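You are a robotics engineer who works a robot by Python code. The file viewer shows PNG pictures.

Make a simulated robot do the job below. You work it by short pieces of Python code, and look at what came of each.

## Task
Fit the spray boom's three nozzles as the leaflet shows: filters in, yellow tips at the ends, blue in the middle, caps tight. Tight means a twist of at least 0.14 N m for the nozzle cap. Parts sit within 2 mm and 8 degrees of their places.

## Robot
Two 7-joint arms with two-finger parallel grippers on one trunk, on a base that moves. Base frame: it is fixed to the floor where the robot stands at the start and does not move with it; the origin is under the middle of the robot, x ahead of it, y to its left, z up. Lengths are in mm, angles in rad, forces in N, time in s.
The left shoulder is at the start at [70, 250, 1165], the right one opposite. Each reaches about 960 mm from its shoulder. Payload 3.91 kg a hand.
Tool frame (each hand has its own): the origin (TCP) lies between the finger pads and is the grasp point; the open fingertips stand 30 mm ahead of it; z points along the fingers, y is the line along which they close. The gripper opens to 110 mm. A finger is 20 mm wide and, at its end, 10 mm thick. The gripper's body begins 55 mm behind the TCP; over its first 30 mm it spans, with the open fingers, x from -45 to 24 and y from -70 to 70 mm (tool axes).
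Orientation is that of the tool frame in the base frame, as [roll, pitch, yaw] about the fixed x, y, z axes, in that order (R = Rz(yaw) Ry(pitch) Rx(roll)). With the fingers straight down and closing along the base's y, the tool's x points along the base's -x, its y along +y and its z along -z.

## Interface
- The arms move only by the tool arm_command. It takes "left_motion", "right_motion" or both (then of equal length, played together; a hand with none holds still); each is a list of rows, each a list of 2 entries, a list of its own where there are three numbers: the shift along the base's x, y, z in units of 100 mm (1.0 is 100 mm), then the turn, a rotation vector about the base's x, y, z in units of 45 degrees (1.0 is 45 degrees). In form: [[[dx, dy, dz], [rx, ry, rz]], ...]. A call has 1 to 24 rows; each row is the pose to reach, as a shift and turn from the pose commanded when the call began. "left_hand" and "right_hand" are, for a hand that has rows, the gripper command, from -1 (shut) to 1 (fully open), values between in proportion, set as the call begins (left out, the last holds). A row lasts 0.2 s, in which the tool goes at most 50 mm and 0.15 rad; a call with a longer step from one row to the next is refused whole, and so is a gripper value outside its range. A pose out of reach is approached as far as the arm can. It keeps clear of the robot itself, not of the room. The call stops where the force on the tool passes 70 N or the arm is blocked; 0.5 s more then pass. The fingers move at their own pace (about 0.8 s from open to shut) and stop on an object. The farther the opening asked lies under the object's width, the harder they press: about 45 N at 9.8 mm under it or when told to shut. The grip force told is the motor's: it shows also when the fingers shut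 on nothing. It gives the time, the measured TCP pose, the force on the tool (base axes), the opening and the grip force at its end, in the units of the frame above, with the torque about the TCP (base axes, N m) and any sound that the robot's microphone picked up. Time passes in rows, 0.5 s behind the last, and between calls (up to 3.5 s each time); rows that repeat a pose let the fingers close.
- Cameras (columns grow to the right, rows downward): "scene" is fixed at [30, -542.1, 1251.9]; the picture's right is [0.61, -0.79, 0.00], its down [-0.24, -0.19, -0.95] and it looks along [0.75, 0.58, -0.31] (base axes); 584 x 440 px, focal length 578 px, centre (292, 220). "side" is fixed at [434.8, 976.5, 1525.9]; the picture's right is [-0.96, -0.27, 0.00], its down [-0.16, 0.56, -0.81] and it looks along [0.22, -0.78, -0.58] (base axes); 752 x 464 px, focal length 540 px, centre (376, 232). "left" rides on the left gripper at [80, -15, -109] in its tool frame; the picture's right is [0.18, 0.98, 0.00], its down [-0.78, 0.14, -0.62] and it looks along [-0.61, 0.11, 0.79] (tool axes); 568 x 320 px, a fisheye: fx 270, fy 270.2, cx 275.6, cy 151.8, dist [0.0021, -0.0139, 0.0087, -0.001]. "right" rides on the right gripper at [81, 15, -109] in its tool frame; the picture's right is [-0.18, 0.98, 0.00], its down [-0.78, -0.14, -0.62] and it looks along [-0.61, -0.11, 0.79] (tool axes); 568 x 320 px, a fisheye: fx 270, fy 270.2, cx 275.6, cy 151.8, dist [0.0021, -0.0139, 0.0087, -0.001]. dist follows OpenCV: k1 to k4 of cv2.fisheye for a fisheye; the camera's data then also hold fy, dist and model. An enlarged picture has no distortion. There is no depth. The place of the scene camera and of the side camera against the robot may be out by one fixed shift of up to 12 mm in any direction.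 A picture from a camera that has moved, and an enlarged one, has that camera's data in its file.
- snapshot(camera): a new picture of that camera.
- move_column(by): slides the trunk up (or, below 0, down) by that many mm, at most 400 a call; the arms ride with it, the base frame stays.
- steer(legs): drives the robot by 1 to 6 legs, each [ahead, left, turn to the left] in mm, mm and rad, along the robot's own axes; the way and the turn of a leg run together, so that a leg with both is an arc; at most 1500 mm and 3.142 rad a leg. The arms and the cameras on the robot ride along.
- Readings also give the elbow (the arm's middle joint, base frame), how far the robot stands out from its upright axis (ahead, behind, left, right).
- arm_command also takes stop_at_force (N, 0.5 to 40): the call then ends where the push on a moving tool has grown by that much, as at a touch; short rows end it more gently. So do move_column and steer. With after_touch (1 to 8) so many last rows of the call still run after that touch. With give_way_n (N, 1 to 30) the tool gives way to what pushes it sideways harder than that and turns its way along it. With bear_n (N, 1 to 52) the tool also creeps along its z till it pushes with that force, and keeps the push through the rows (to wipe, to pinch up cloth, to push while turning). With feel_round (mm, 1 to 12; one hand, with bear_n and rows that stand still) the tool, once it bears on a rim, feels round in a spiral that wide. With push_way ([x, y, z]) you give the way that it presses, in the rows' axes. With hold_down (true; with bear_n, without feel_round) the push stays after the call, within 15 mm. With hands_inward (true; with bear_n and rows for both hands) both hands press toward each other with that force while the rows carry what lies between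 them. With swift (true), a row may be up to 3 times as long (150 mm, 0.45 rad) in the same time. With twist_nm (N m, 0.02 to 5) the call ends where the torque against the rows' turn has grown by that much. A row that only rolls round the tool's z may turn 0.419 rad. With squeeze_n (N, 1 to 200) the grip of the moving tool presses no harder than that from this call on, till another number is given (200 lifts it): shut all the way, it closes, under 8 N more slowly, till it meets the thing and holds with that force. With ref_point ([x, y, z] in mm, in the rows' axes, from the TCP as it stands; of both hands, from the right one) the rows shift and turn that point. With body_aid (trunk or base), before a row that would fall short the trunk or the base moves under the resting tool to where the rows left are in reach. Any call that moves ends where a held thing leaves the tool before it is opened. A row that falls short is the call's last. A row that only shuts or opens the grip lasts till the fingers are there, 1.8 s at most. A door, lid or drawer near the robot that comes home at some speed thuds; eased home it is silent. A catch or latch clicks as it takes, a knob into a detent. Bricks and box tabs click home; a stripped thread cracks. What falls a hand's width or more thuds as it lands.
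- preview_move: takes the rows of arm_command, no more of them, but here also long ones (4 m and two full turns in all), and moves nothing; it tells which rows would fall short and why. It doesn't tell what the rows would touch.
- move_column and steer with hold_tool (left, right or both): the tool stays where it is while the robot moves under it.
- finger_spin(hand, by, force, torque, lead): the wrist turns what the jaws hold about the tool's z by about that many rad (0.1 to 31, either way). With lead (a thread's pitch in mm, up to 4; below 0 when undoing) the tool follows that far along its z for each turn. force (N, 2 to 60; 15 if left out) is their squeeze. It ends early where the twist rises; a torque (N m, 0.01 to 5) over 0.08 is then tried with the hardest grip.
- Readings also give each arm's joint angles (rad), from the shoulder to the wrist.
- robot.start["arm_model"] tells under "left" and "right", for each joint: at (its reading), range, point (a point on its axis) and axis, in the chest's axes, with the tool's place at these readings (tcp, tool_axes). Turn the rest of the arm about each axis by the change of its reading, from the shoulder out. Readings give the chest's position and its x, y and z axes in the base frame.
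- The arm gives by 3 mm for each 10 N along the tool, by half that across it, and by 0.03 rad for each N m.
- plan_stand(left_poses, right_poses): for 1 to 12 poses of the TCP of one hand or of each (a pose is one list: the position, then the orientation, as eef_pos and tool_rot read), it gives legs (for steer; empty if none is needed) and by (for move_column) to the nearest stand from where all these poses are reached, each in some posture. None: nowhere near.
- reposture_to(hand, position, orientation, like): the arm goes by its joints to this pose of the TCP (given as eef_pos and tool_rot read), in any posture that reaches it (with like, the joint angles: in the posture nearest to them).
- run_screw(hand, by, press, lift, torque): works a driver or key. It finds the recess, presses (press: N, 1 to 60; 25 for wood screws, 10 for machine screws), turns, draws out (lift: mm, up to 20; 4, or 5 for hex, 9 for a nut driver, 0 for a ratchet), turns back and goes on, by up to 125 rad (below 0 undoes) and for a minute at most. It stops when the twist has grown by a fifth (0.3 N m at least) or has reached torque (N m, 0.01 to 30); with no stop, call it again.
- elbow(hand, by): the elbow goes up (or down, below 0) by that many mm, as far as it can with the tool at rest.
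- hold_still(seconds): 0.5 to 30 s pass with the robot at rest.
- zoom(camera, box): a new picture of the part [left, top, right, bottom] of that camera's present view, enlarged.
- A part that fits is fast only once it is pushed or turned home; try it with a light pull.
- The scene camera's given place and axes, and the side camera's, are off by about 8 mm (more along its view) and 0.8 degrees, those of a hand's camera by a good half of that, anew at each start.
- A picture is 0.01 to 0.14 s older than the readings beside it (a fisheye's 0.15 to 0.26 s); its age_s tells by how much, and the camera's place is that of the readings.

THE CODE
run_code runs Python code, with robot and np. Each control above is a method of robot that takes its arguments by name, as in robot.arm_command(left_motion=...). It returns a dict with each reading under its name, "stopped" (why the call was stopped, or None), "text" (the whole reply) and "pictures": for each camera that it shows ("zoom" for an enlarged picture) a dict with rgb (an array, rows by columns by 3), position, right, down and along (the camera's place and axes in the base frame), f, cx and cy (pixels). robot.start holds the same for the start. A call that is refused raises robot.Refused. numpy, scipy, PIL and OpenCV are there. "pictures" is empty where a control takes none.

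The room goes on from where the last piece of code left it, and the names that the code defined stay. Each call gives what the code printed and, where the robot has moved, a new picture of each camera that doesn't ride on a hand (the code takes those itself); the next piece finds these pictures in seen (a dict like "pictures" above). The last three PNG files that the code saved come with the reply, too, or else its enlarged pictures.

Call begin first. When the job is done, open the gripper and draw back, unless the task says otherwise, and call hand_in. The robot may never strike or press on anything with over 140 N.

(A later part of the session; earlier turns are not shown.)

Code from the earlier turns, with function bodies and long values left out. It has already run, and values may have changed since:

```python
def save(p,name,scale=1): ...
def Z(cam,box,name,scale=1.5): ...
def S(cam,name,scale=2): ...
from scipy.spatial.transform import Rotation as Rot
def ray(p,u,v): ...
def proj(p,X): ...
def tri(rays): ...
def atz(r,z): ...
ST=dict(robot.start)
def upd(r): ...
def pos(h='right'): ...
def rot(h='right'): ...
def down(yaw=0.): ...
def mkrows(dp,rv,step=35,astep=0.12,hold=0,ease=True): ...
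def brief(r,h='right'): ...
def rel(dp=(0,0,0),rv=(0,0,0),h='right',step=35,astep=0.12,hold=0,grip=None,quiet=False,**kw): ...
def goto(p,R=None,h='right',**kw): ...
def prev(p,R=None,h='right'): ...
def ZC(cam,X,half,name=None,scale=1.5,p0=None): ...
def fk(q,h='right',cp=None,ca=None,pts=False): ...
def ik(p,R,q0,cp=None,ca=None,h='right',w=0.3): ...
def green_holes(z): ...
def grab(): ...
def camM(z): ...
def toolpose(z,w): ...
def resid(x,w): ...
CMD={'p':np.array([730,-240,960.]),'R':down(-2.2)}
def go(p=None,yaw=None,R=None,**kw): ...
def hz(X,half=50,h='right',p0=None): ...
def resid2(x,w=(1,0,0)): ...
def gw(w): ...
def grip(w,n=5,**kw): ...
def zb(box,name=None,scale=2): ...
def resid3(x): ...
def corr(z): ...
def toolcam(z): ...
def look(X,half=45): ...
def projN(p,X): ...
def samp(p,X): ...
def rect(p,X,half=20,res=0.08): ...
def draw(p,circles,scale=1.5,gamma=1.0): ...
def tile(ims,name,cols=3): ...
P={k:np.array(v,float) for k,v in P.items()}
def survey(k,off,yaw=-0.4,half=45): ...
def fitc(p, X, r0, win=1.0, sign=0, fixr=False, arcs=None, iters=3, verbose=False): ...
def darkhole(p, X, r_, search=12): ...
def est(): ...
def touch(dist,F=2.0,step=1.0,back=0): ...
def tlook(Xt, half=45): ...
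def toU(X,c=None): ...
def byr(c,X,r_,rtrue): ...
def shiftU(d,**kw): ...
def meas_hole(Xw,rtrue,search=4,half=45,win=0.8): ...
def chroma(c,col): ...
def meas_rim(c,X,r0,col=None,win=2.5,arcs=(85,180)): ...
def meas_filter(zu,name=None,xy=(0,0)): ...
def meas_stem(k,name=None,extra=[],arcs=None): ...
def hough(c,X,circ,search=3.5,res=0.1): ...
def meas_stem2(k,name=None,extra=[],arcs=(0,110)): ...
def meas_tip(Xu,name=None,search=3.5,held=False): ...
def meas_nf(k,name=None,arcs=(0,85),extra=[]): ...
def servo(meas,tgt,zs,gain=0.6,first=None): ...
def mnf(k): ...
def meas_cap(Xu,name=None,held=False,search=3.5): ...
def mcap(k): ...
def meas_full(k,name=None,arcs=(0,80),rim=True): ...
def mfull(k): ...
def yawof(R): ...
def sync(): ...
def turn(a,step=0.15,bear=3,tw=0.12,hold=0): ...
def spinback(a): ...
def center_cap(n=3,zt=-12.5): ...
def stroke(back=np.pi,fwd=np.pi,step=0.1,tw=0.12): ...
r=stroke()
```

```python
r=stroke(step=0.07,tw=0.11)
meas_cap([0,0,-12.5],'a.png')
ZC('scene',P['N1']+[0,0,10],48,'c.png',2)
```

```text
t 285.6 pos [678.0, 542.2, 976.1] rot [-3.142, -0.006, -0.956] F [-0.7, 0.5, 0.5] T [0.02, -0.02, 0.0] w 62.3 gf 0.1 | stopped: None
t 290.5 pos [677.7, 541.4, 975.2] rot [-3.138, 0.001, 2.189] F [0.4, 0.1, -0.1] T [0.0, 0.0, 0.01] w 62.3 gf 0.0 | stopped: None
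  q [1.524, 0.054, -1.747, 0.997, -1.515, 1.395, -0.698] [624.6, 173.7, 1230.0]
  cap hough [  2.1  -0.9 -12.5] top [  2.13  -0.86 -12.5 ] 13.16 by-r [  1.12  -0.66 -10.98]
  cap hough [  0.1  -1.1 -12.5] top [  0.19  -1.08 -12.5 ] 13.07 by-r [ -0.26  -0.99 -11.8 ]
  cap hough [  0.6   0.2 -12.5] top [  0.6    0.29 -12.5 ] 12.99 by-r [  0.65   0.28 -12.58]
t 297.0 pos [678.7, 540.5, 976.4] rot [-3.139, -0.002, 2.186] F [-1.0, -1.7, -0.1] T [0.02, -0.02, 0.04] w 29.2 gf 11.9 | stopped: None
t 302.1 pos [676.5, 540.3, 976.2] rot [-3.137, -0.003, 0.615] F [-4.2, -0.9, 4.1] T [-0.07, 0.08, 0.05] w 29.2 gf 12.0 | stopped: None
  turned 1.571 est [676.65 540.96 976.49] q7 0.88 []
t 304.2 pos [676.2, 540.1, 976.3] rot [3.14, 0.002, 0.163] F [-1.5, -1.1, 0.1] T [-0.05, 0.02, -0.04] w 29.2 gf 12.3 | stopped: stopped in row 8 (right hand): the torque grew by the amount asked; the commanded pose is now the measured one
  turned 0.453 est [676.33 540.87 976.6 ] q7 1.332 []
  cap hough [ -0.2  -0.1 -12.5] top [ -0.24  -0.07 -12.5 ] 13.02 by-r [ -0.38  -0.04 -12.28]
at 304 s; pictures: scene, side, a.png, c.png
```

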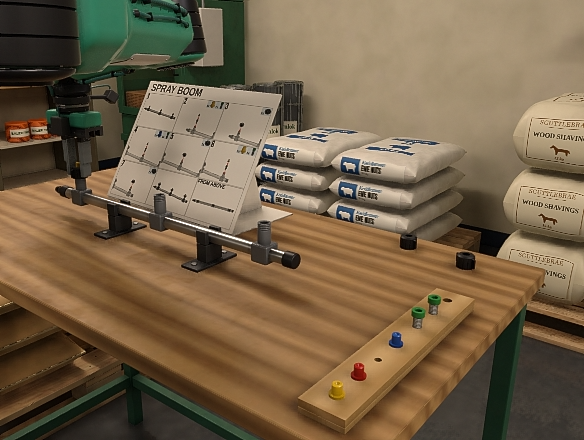

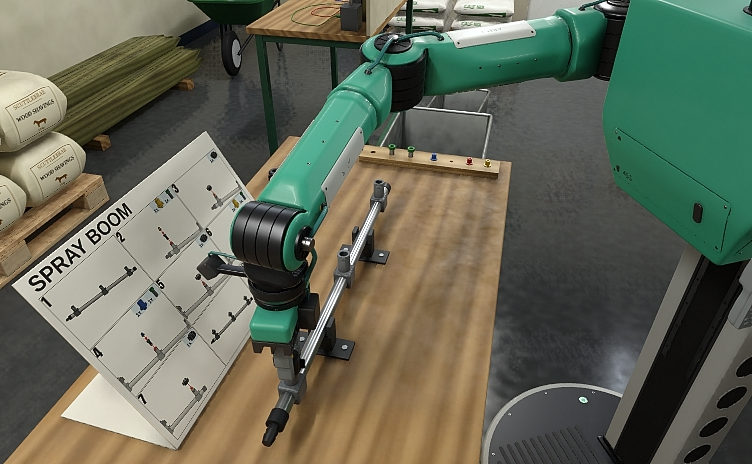

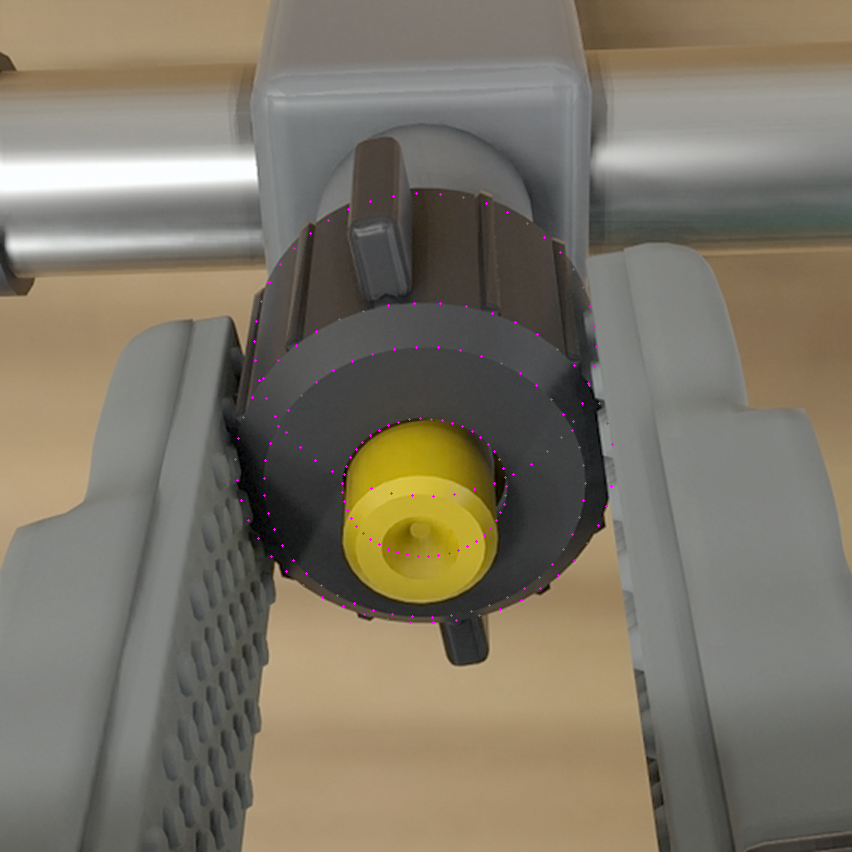

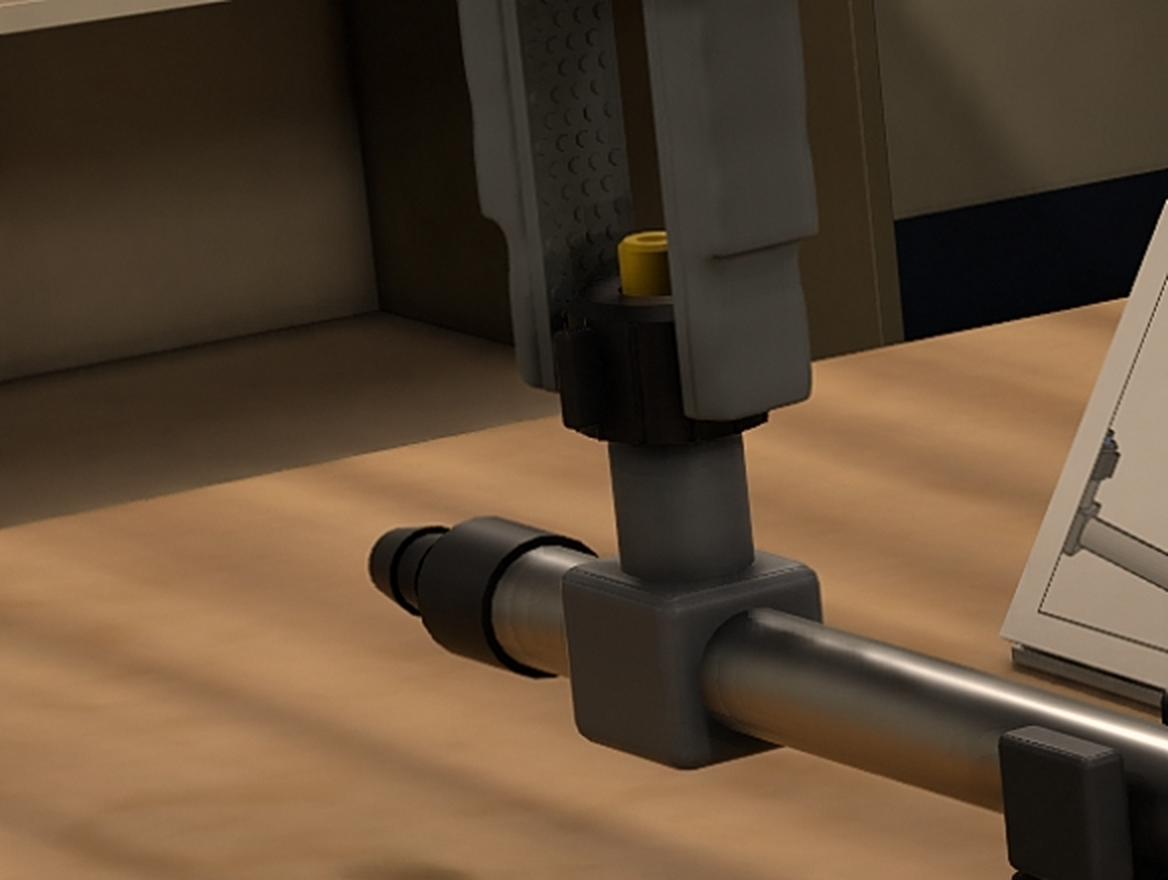

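```python
def tighten(goal=0.2,step=0.02,maxn=12):
    log=[]
    for i in range(maxn):
        rows=[[[0,0,0],[0,0,-step/(np.pi/4)]]]*3
        r=upd(robot.arm_command(right_motion=rows)); CMD['R']=Rot.from_euler('z',-step)*CMD['R']
        tz=r['right_ft_torque'][2]; log.append(tz)
        print('  step',i,'Tz',tz,'F',r['right_force'],'yaw',r['right_tool_rot'][2],'q7',r['right_joint angles'][6],'w',r['right_grip_width'],r['stopped'],[l for l in r['text'].split('\n') if any(w in l.lower() for w in('sound','heard','click','crack'))])
        if tz>=goal: break
    return r
r=tighten(0.2,0.015,5); print(r['text'][-900:])
meas_cap([0,0,-12.5],'a.png')
```

```text
step 0 Tz 0.1 F [-1.6, -0.6, -1.0] yaw 0.152 q7 1.34 w 29.2 None []
  step 1 Tz 0.14 F [-1.6, -1.2, 0.3] yaw 0.136 q7 1.36 w 29.2 None []
  step 2 Tz 0.11 F [-1.7, -1.4, 0.1] yaw 0.123 q7 1.372 w 29.2 None []
  step 3 Tz 0.12 F [0.5, 1.9, -0.4] yaw 0.108 q7 1.389 w 29.2 None []
  step 4 Tz 0.18 F [-1.0, 0.7, -0.2] yaw 0.093 q7 1.403 w 29.2 None []
ce: [0.7, -0.3, -0.7]
left_mean force: [0.35, 0.35, -0.22]
left_ft_torque: [0.0, 0.0, -0.02]
left_grip_width: 110.0
left_grip_force: 0.1
left_joint angles: [2.304, 1.307, -1.723, 1.972, -1.157, 1.997, -2.402]
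left_elbow: [-94.8, 767.2, 1335.4]
right_eef_pos: [676.2, 540.1, 976.2]
right_tool_rot: [-3.141, 0.0, 0.093]
right_force: [-1.0, 0.7, -0.2]
right_mean force: [0.39, 0.36, -0.09]
right_ft_torque: [0.06, -0.01, 0.18]
right_grip_width: 29.2
right_grip_force: 12.1
right_joint angles: [1.534, 0.058, -1.765, 1.009, -1.499, 1.381, 1.403]
right_elbow: [625.7, 173.6, 1235.7]
right joints allow a turn about the tool's z of: [1.571, -4.363]
trunk travel left (down, up): [-690.0, 250.0]
robot x, y, heading: [95.2, 147.9, 0.547]
stands out: [795.0, 290.0, 708.0, 332.0]
chest position: [95.9, 150.5, 1252.4]
chest axes: [[0.8535, 0.5211, -0.0037], [-0.5211, 0.8535, -0.0018], [0.0022, 0.0035, 1.0]]
  cap hough [ -0.2  -0.1 -12.5] top [ -0.21  -0.08 -12.5 ] 13.04 by-r [ -0.46  -0.03 -12.11]
at 308 s; pictures: scene, side, a.png
```

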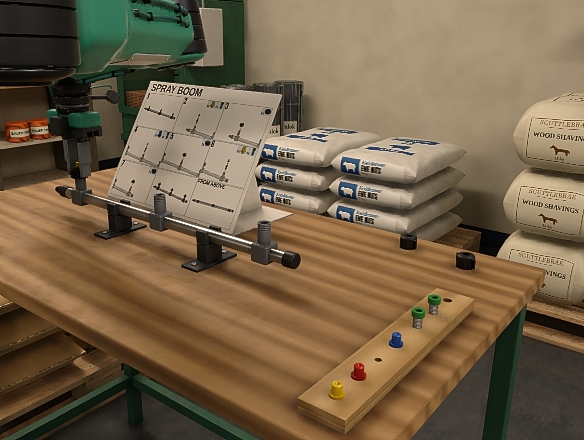

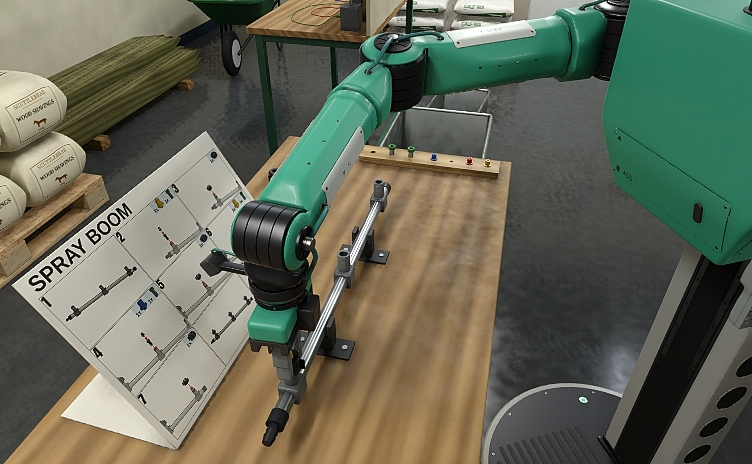

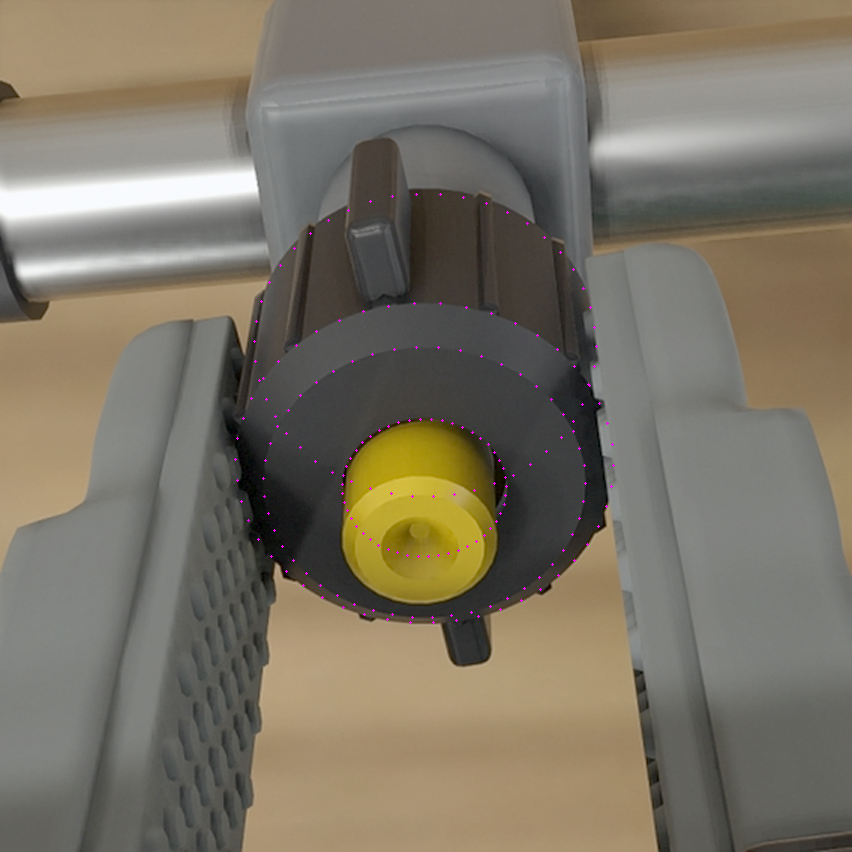

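```python
def avgT(n=5):
    T=[]
    for i in range(n):
        r=upd(robot.hold_still(seconds=0.5)); T.append(r['right_ft_torque'][2])
    print('  Tz',T,'mean %.3f'%np.mean(T)); return float(np.mean(T))
t=avgT()
for i in range(5):
    if t>=0.2: break
    tighten(9,0.015,1); t=avgT(4)
meas_cap([0,0,-12.5],'a.png')
```

```text
Tz [0.17, 0.06, 0.1, 0.09, 0.09] mean 0.102
  step 0 Tz 0.11 F [-1.0, -1.7, -0.4] yaw 0.075 q7 1.419 w 29.2 None []
  Tz [0.12, 0.1, 0.09, 0.09] mean 0.100
  step 0 Tz 0.17 F [-1.1, -1.2, 0.8] yaw 0.062 q7 1.431 w 29.2 None []
  Tz [0.12, 0.14, 0.17, 0.09] mean 0.130
  step 0 Tz 0.15 F [-1.8, -0.5, -0.1] yaw 0.047 q7 1.443 w 29.2 None []
  Tz [0.13, 0.14, 0.17, 0.12] mean 0.140
  step 0 Tz 0.17 F [0.4, -3.4, -0.3] yaw 0.034 q7 1.463 w 29.2 None []
  Tz [0.19, 0.19, 0.19, 0.2] mean 0.193
  step 0 Tz 0.17 F [2.9, -0.9, -0.3] yaw 0.016 q7 1.48 w 29.1 None []
  Tz [0.2, 0.25, 0.19, 0.2] mean 0.210
  cap hough [  0.1  -0.1 -12.5] top [  0.1   -0.06 -12.5 ] 13.05 by-r [ -0.22   0.   -12.02]
at 324 s; pictures: scene, side, a.png
```

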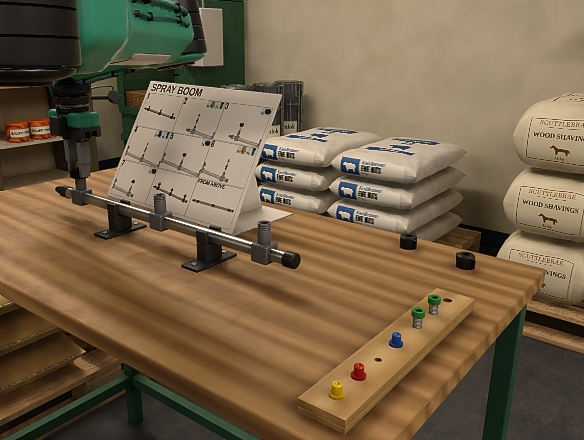

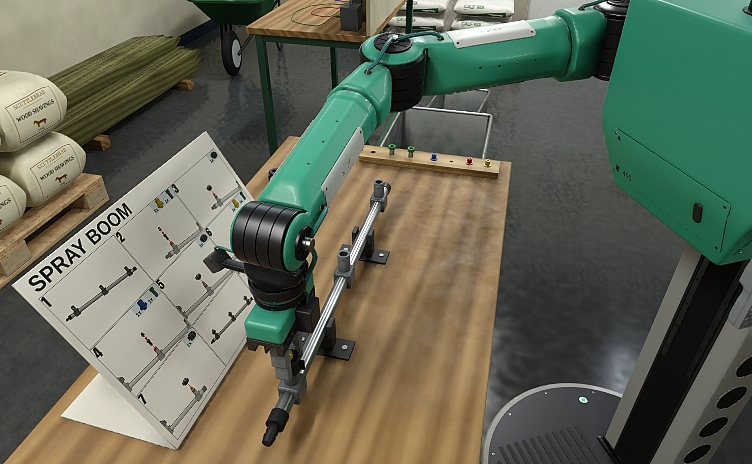

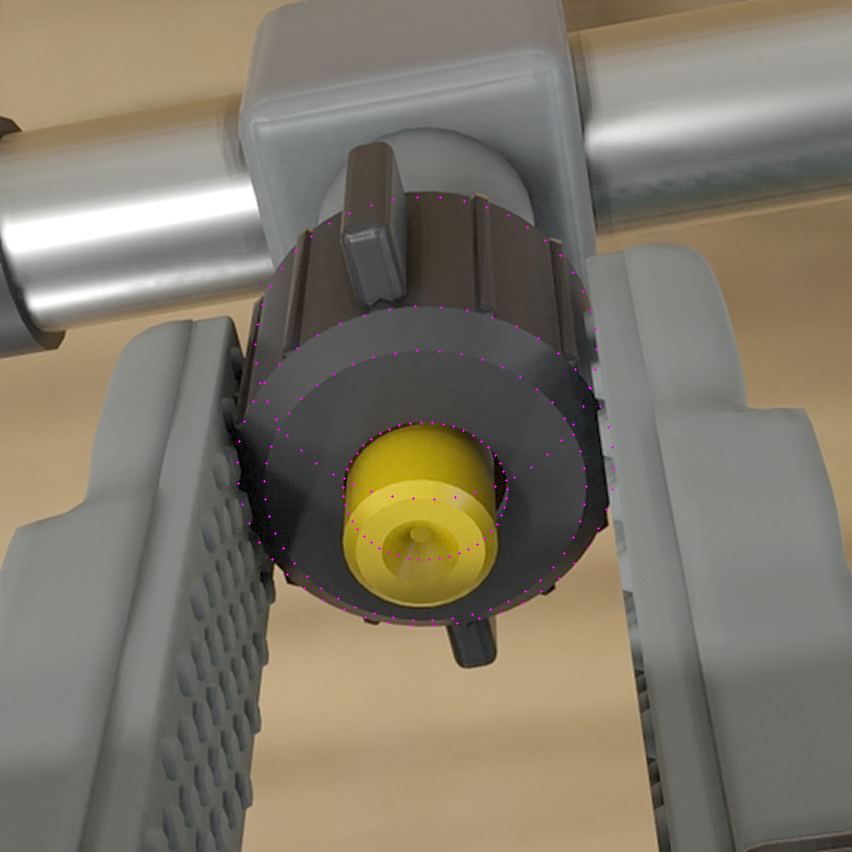

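```python
grip(62,4); print(avgT(3))
go(CMD['p']+[0,0,50],step=8,hold=1,quiet=True)
def unwind(yaw=-0.4):
    # turn anticlockwise back to the working yaw
    a=(yaw-yawof(CMD['R']))%(2*np.pi)
    if ST['right_joint angles'][6]-a<-2.9: a-=2*np.pi
    spinback(a)
    t,R=est(); CMD['R']=Rot.from_matrix(R); go(None,yaw,quiet=True,hold=1); print((rot()*down(yaw).inv()).as_rotvec())
unwind()
meas_cap(toU(P['N1']+[0,0,14.5]),'a.png')
ZC('side',P['N1']+[0,0,10],62,'b.png'); ZC('scene',P['N1']+[0,0,10],48,'c.png',2)
```

```text
t 324.9 pos [676.3, 541.8, 976.4] rot [3.14, -0.002, 0.012] F [0.8, -0.2, -0.1] T [0.03, -0.01, 0.01] w 62.3 gf 0.0 | stopped: None
  Tz [-0.03, 0.02, -0.05] mean -0.020
-0.02
t 332.5 pos [675.4, 541.8, 1026.8] rot [-3.14, -0.004, 2.748] F [0.1, 0.2, 0.1] T [0.0, 0.01, 0.04] w 62.3 gf 0.0 | stopped: None
  q [1.567, 0.073, -1.674, 1.031, -1.52, 1.478, -1.243] [627.5, 171.6, 1253.9]
[ 0.01 -0.   -0.  ]
  cap hough [  1.1    0.3  -61.99] top [  1.16   0.27 -61.99] 12.97 by-r [  1.34   0.24 -62.38]
at 333 s; pictures: scene, side, a.png, b.png, c.png
```

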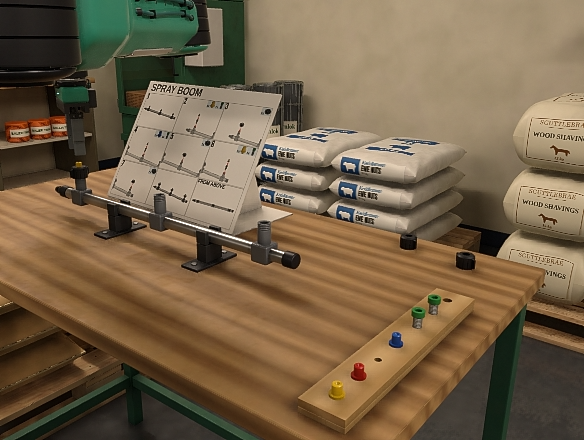

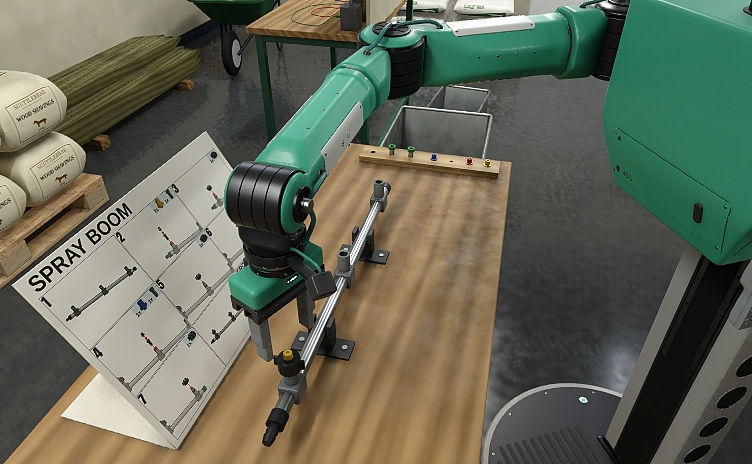

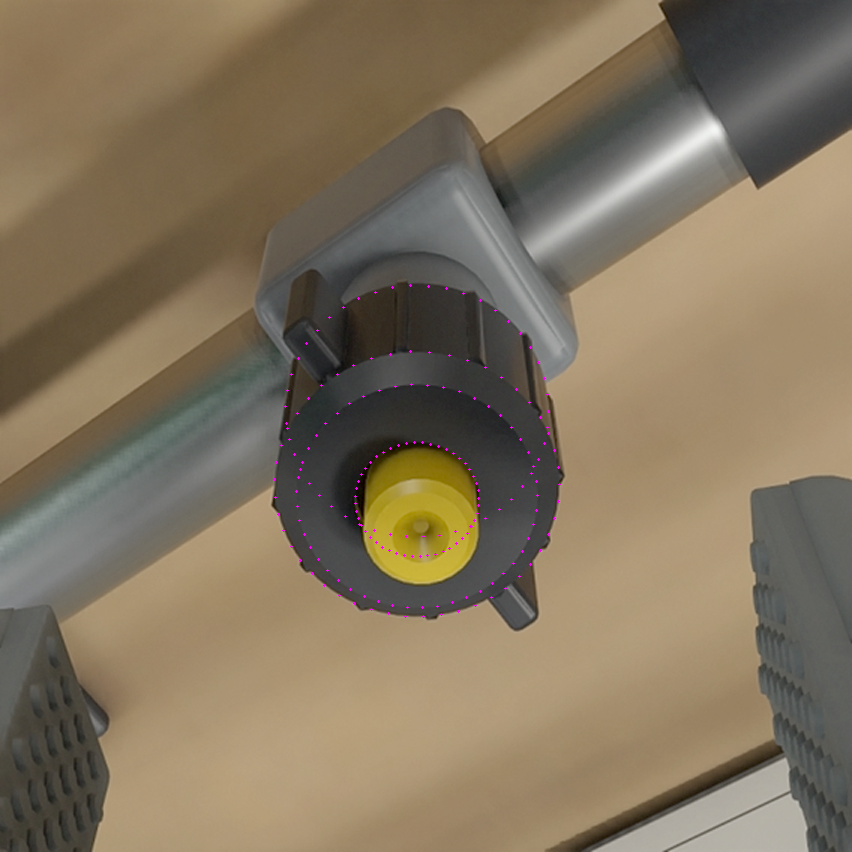

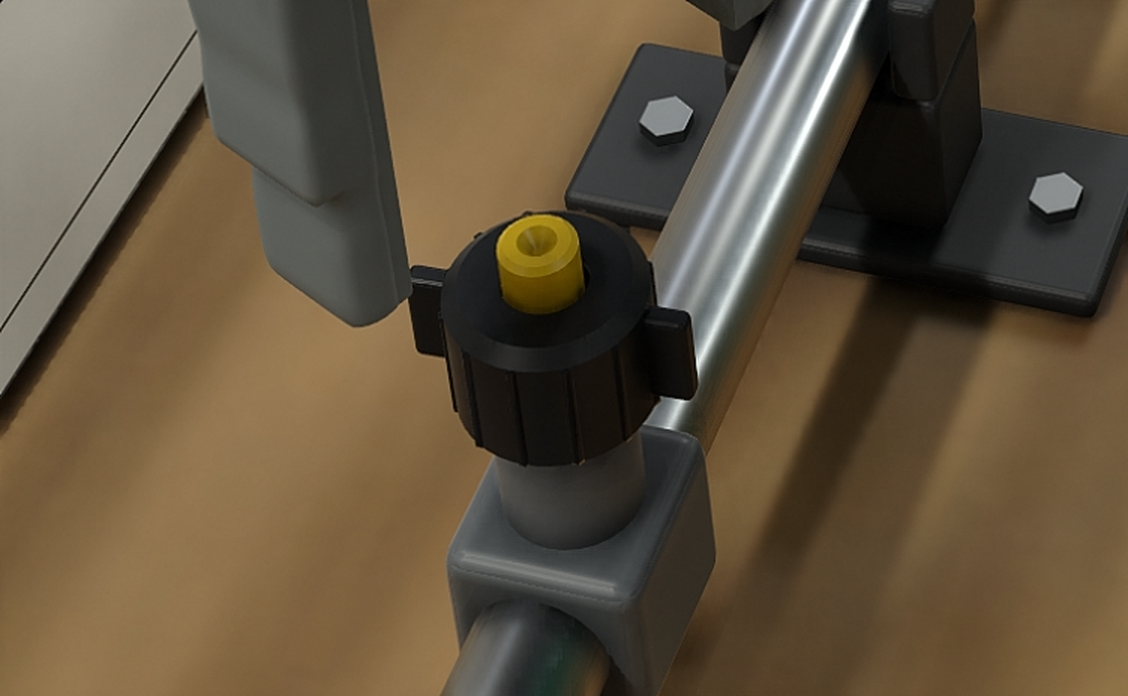

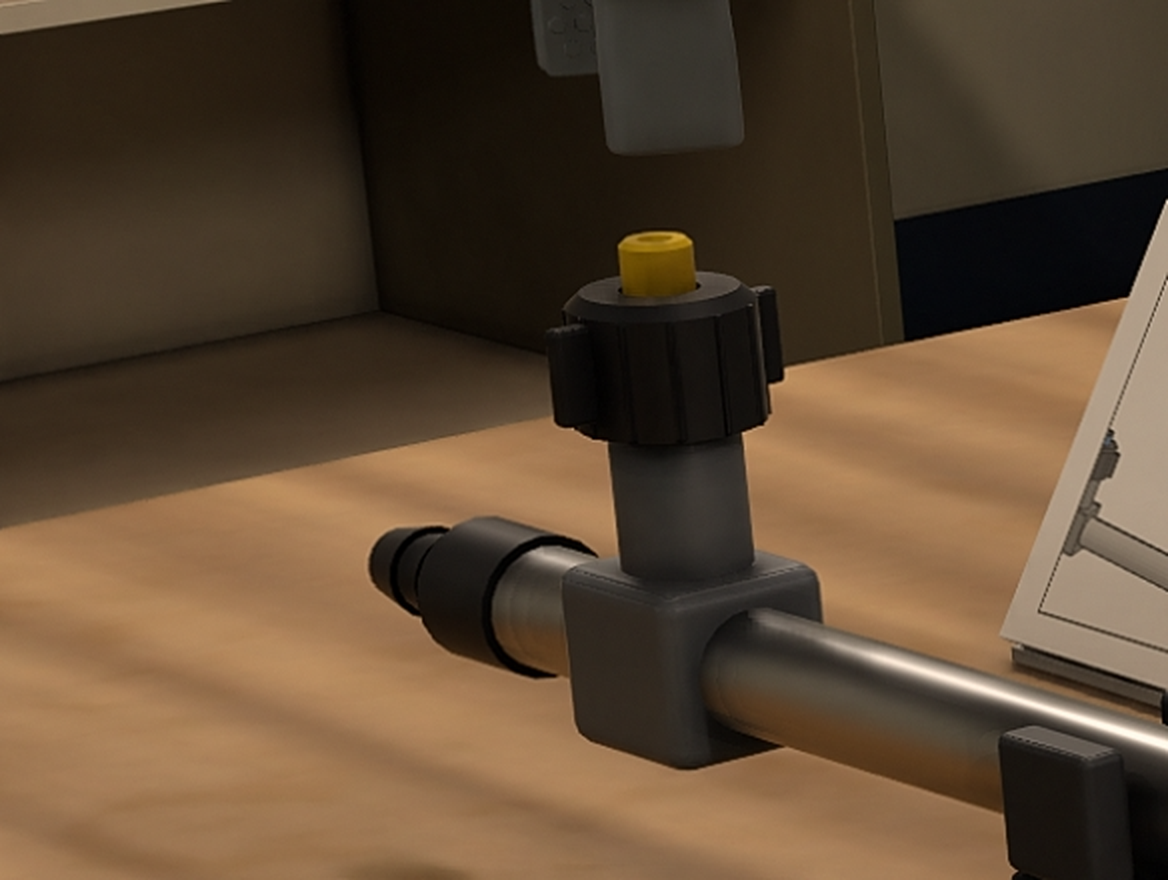

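```python
def resync(yaw=None):
    t,R=est(); yaw=yawof(CMD['R']) if yaw is None else yaw
    e=(Rot.from_matrix(R)*down(yaw).inv()).as_rotvec(); print('  tilt err mrad',e*1000,'pos err',t-CMD['p'])
    if np.linalg.norm(e)>0.005: rel([0,0,0],-0.7*e,quiet=True,hold=1)
    CMD['R']=down(yaw); CMD['p']=CMD['p']+0.7*(t-CMD['p'])
def mfil(k):
    Xu=toU(P[k]-[0,0,.5]); c,Xr=meas_filter(Xu[2],'a.png',xy=Xu[:2])
    X=c['position']+(Xr-c['position'])*(Xu[2]-c['position'][2])/(Xr[2]-c['position'][2]); return (X+Xr)/2
def approach_filter(k):
    go([CMD['p'][0],CMD['p'][1],1065],quiet=True); go([690,0,1065],-0.4,quiet=True,grip=gw(34)); go(P[k]+[0,0,130],quiet=True,hold=2); resync(-0.4)
    go(P[k]+[0,0,48],step=15,hold=3)
    X=servo(lambda:mfil(k),(0,0),[-36,-27,-23.7])
    for i in range(2):
        if np.linalg.norm(X[:2])>0.5 or X[2]<-24.6: X=servo(lambda:mfil(k),(0,0),[-23.7],first=X)
    return X
X=approach_filter('F2'); print(X)
```

```text
tilt err mrad [-4.98 -1.49 -0.29] pos err [-0.59  1.7  -0.72]
t 342.7 pos [726.4, -237.0, 938.6] rot [3.135, -0.003, 2.742] F [-0.7, -0.4, -0.1] T [0.01, -0.01, -0.01] w 33.7 gf 0.1 | stopped: None
  filter rim [  0.97   0.18 -46.68] 8.91 0.007 by-radius [  1.54   0.07 -47.8 ]
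  filter rim [  0.48   0.99 -37.11] 8.97 0.005 by-radius [  0.45   1.   -37.05]
  filter rim [  0.06   0.72 -25.58] 8.87 0.002 by-radius [  0.95   0.56 -27.11]
  filter rim [ -0.18   0.8  -24.63] 8.97 0.001 by-radius [ -0.19   0.8  -24.63]
  filter rim [ -0.11  -0.17 -23.63] 8.97 0.002 by-radius [ -0.11  -0.17 -23.63]
[ -0.11  -0.17 -23.63]
at 347 s; pictures: scene, side, a.png
```

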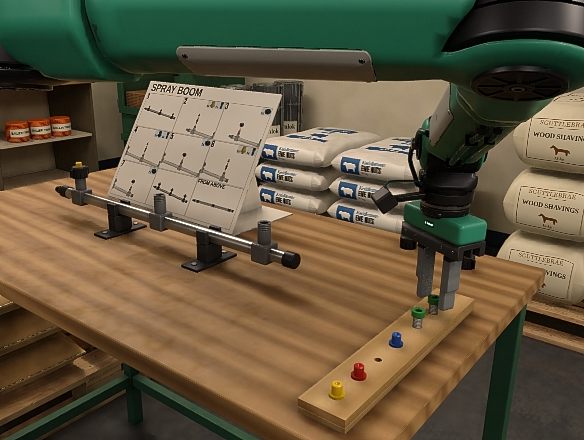

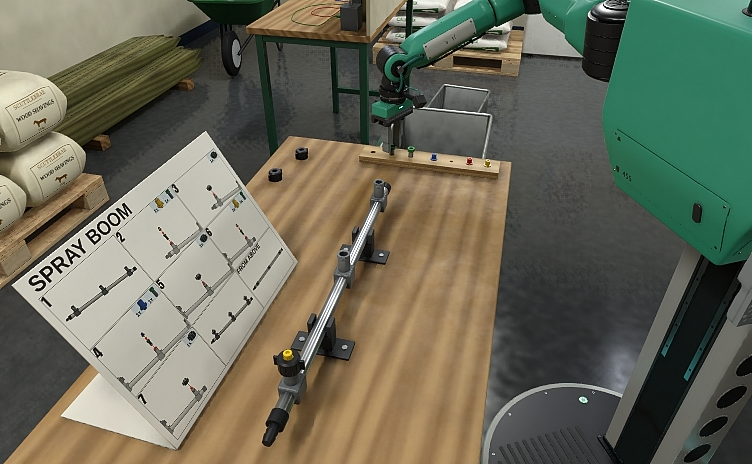

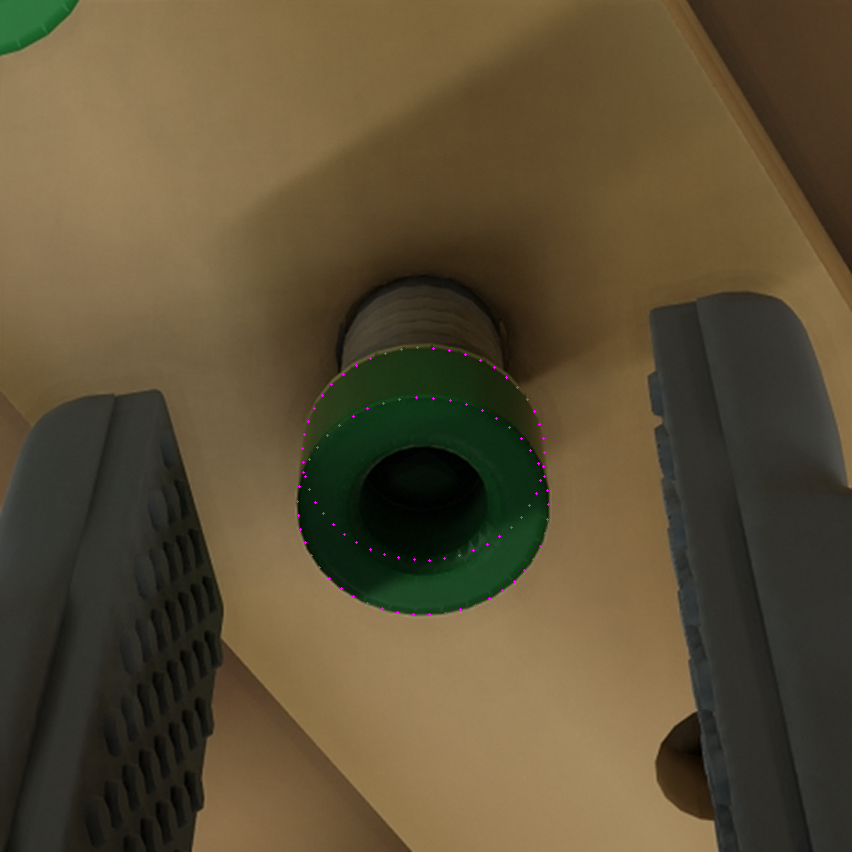

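```python
def mstem(k):
    c,X,Xr=meas_stem2(k,'a.png'); return (X+Xr)/2 if abs(Xr[2]-X[2])<2.5 else X
def carry_filter(k):
    r=grip(0,8,squeeze_n=10); assert 14<r['right_grip_width']<19
    go(CMD['p']+[0,0,8],step=2,quiet=True); go(CMD['p']+[0,0,37],step=6,hold=2)
    c,XF=meas_filter(-23.6)
    go([CMD['p'][0],CMD['p'][1],1065],quiet=True); go([690,0,1065],quiet=True); go(P[k]+[0,0,115],quiet=True,hold=1); go(P[k]+[0,0,85],step=10,hold=3)
    c,XF=meas_filter(-23.6)
    XF=c['position']+(XF-c['position'])*(-23.6-c['position'][2])/(XF[2]-c['position'][2])
    X=servo(lambda:mstem(k),(XF[0]-0.5,XF[1]),[-72,-66,-62,-60]); print(XF,X)
    ZC('side',P[k]+[0,0,10],62,'b.png'); ZC('scene',P[k]+[0,0,10],48,'c.png',2)
    return XF,X
XF,X=carry_filter('N2')
```

```text
t 350.1 pos [728.1, -236.4, 914.8] rot [3.14, -0.002, 2.742] F [-0.8, 0.1, 0.6] T [-0.02, 0.0, 0.0] w 16.3 gf 12.9 | stopped: None
t 353.1 pos [727.4, -237.1, 959.9] rot [3.139, -0.002, 2.742] F [0.1, -0.3, 0.9] T [0.03, 0.0, -0.01] w 16.3 gf 12.4 | stopped: None
  filter rim [  0.15  -0.08 -23.6 ] 8.98 0.028 by-radius [  0.04  -0.06 -23.41]
t 360.8 pos [681.2, 290.2, 1033.6] rot [3.14, -0.002, 2.742] F [0.2, -0.3, 0.1] T [-0.01, 0.0, 0.01] w 16.3 gf 12.6 | stopped: None
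  filter rim [  0.2   -0.09 -23.6 ] 8.98 0.016 by-radius [  0.15  -0.08 -23.52]
  stem hough [  1.43   1.05 -84.79] rim [  1.61   1.08 -84.79] 11.03 0.003 by-radius [  1.12   1.17 -83.61]
  stem hough [ -1.02   0.84 -72.  ] rim [ -1.18   0.84 -72.  ] 10.91 0.003 by-radius [ -0.78   0.76 -72.93]
  stem hough [ -1.19   0.34 -66.15] rim [ -1.22   0.38 -66.15] 10.92 0.003 by-radius [ -0.96   0.33 -66.73]
  stem hough [  0.04  -0.5  -61.55] rim [  0.04  -0.47 -61.55] 10.96 0.02 by-radius [  0.03  -0.47 -61.54]
  stem hough [ -0.3    0.62 -59.37] rim [ -0.35   0.59 -59.37] 10.93 0.018 by-radius [ -0.12   0.55 -59.87]
[  0.2   -0.09 -23.6 ] [ -0.21   0.58 -59.62]
at 365 s; pictures: scene, side, a.png, b.png, c.png
```

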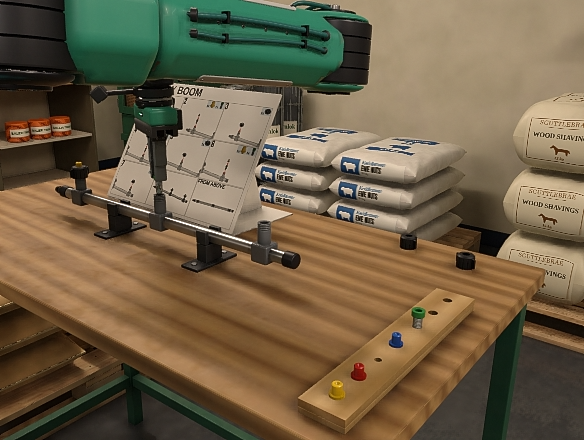

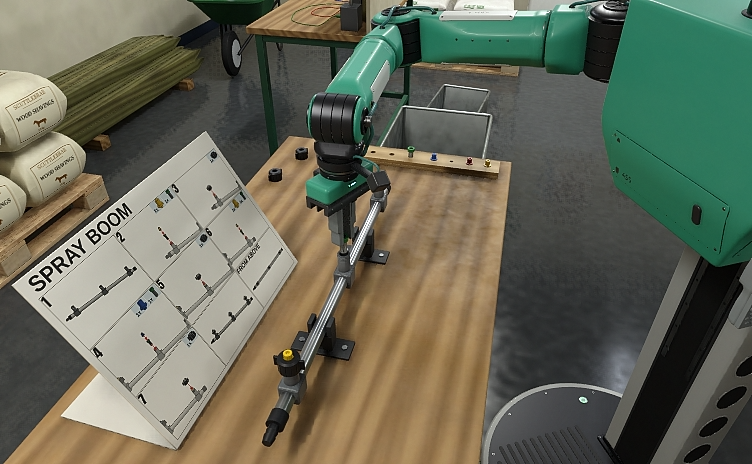

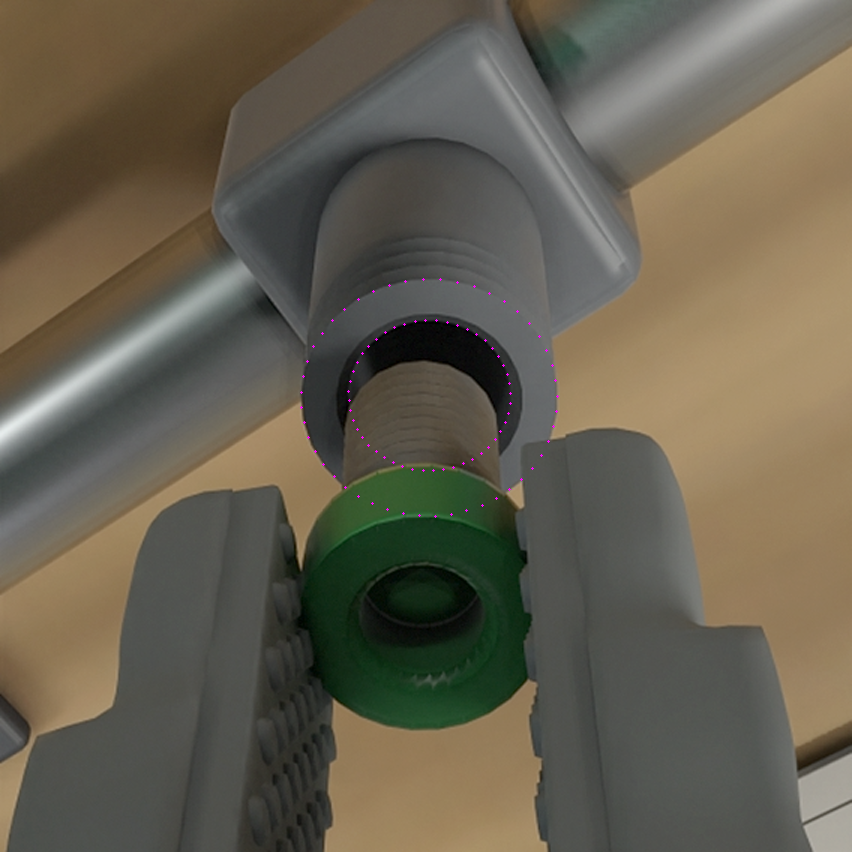

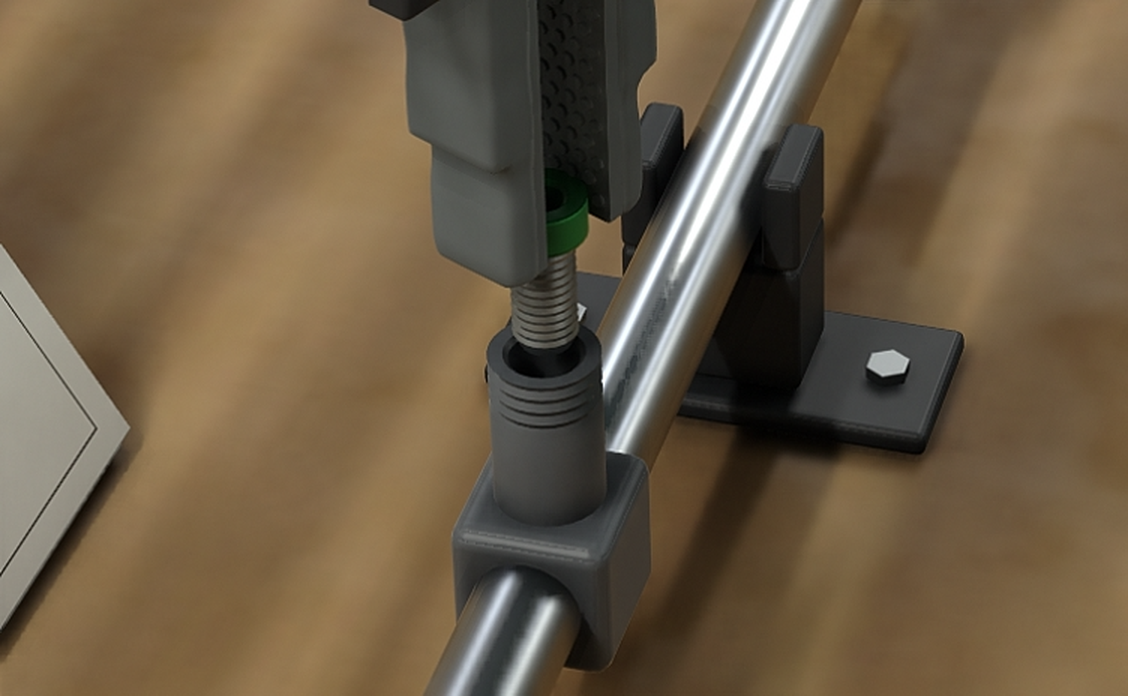

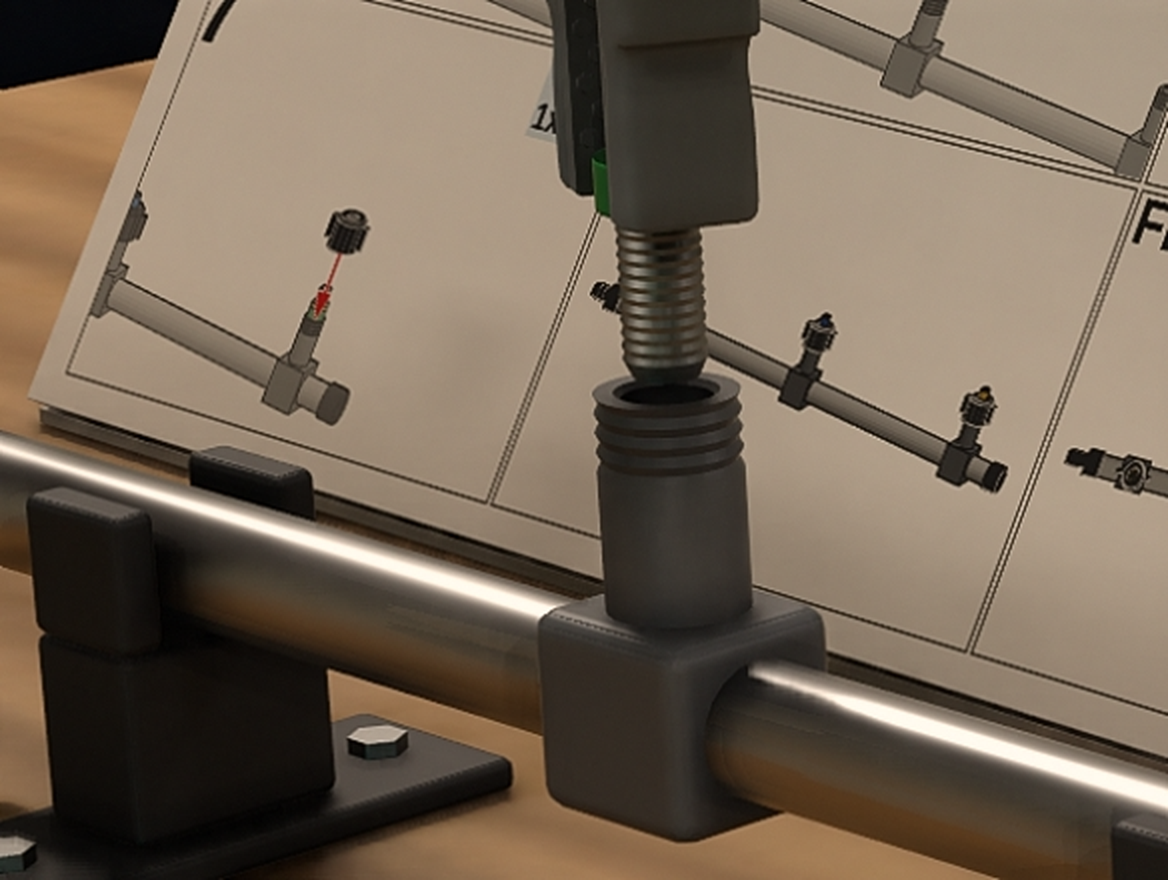

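```python
def insert_filter(k,XF,X):
    shiftU([0.4*(X[0]-XF[0]+0.5),0.4*(X[1]-XF[1]),-1])
    r=touch(12,F=3.5,step=1.0)
    if r['stopped']: return r
    c,X,Xr=meas_stem2(k,'a.png',arcs=(0,90)); shiftU([0.4*(X[0]-XF[0]+0.4),0.4*(X[1]-XF[1]),0],hold=1)
    r=touch(12,F=3.5,step=1.0)
    if r['stopped']: return r
    r=touch(8,F=3.5,step=0.5); return r
r=insert_filter('N2',XF,X)
c,Xo,Xr=meas_stem2('N2','a.png',arcs=(0,50)); meas_filter(-23.6)
ZC('side',P['N2']+[0,0,10],62,'b.png')
```

```text
t 369.0 pos [682.2, 291.6, 996.7] rot [3.14, -0.002, 2.742] F [0.8, -0.3, -0.1] T [0.02, -0.01, -0.01] w 16.3 gf 12.5 | stopped: None
  est [682.39 291.31 996.56]
  stem hough [ -0.09   0.38 -47.26] rim [  0.02   0.53 -47.26] 11.04 0.037 by-radius [ -0.58   0.64 -46.07]
t 372.3 pos [684.0, 291.1, 985.1] rot [3.14, -0.002, 2.742] F [0.1, 0.0, -0.1] T [-0.03, -0.01, 0.0] w 16.3 gf 12.8 | stopped: None
  est [684.3  290.92 985.82]
t 375.3 pos [683.3, 290.8, 980.2] rot [3.14, -0.002, 2.742] F [0.1, 0.5, 0.1] T [-0.01, 0.01, 0.01] w 16.3 gf 13.0 | stopped: stopped in row 12 (right hand): the force on the tool changed by as much as was asked; the commanded pose now lies on the row's line, as far along as the tool got
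  est [683.24 291.01 980.15]
  stem hough [ -1.72  -0.09 -30.85] rim [ -1.94   0.07 -30.85] 10.79 0.03 by-radius [ -0.73  -0.16 -33.05]
  filter rim [  0.2   -0.09 -23.6 ] 8.97 0.011 by-radius [  0.18  -0.08 -23.56]
at 375 s; pictures: scene, side, a.png, b.png
```

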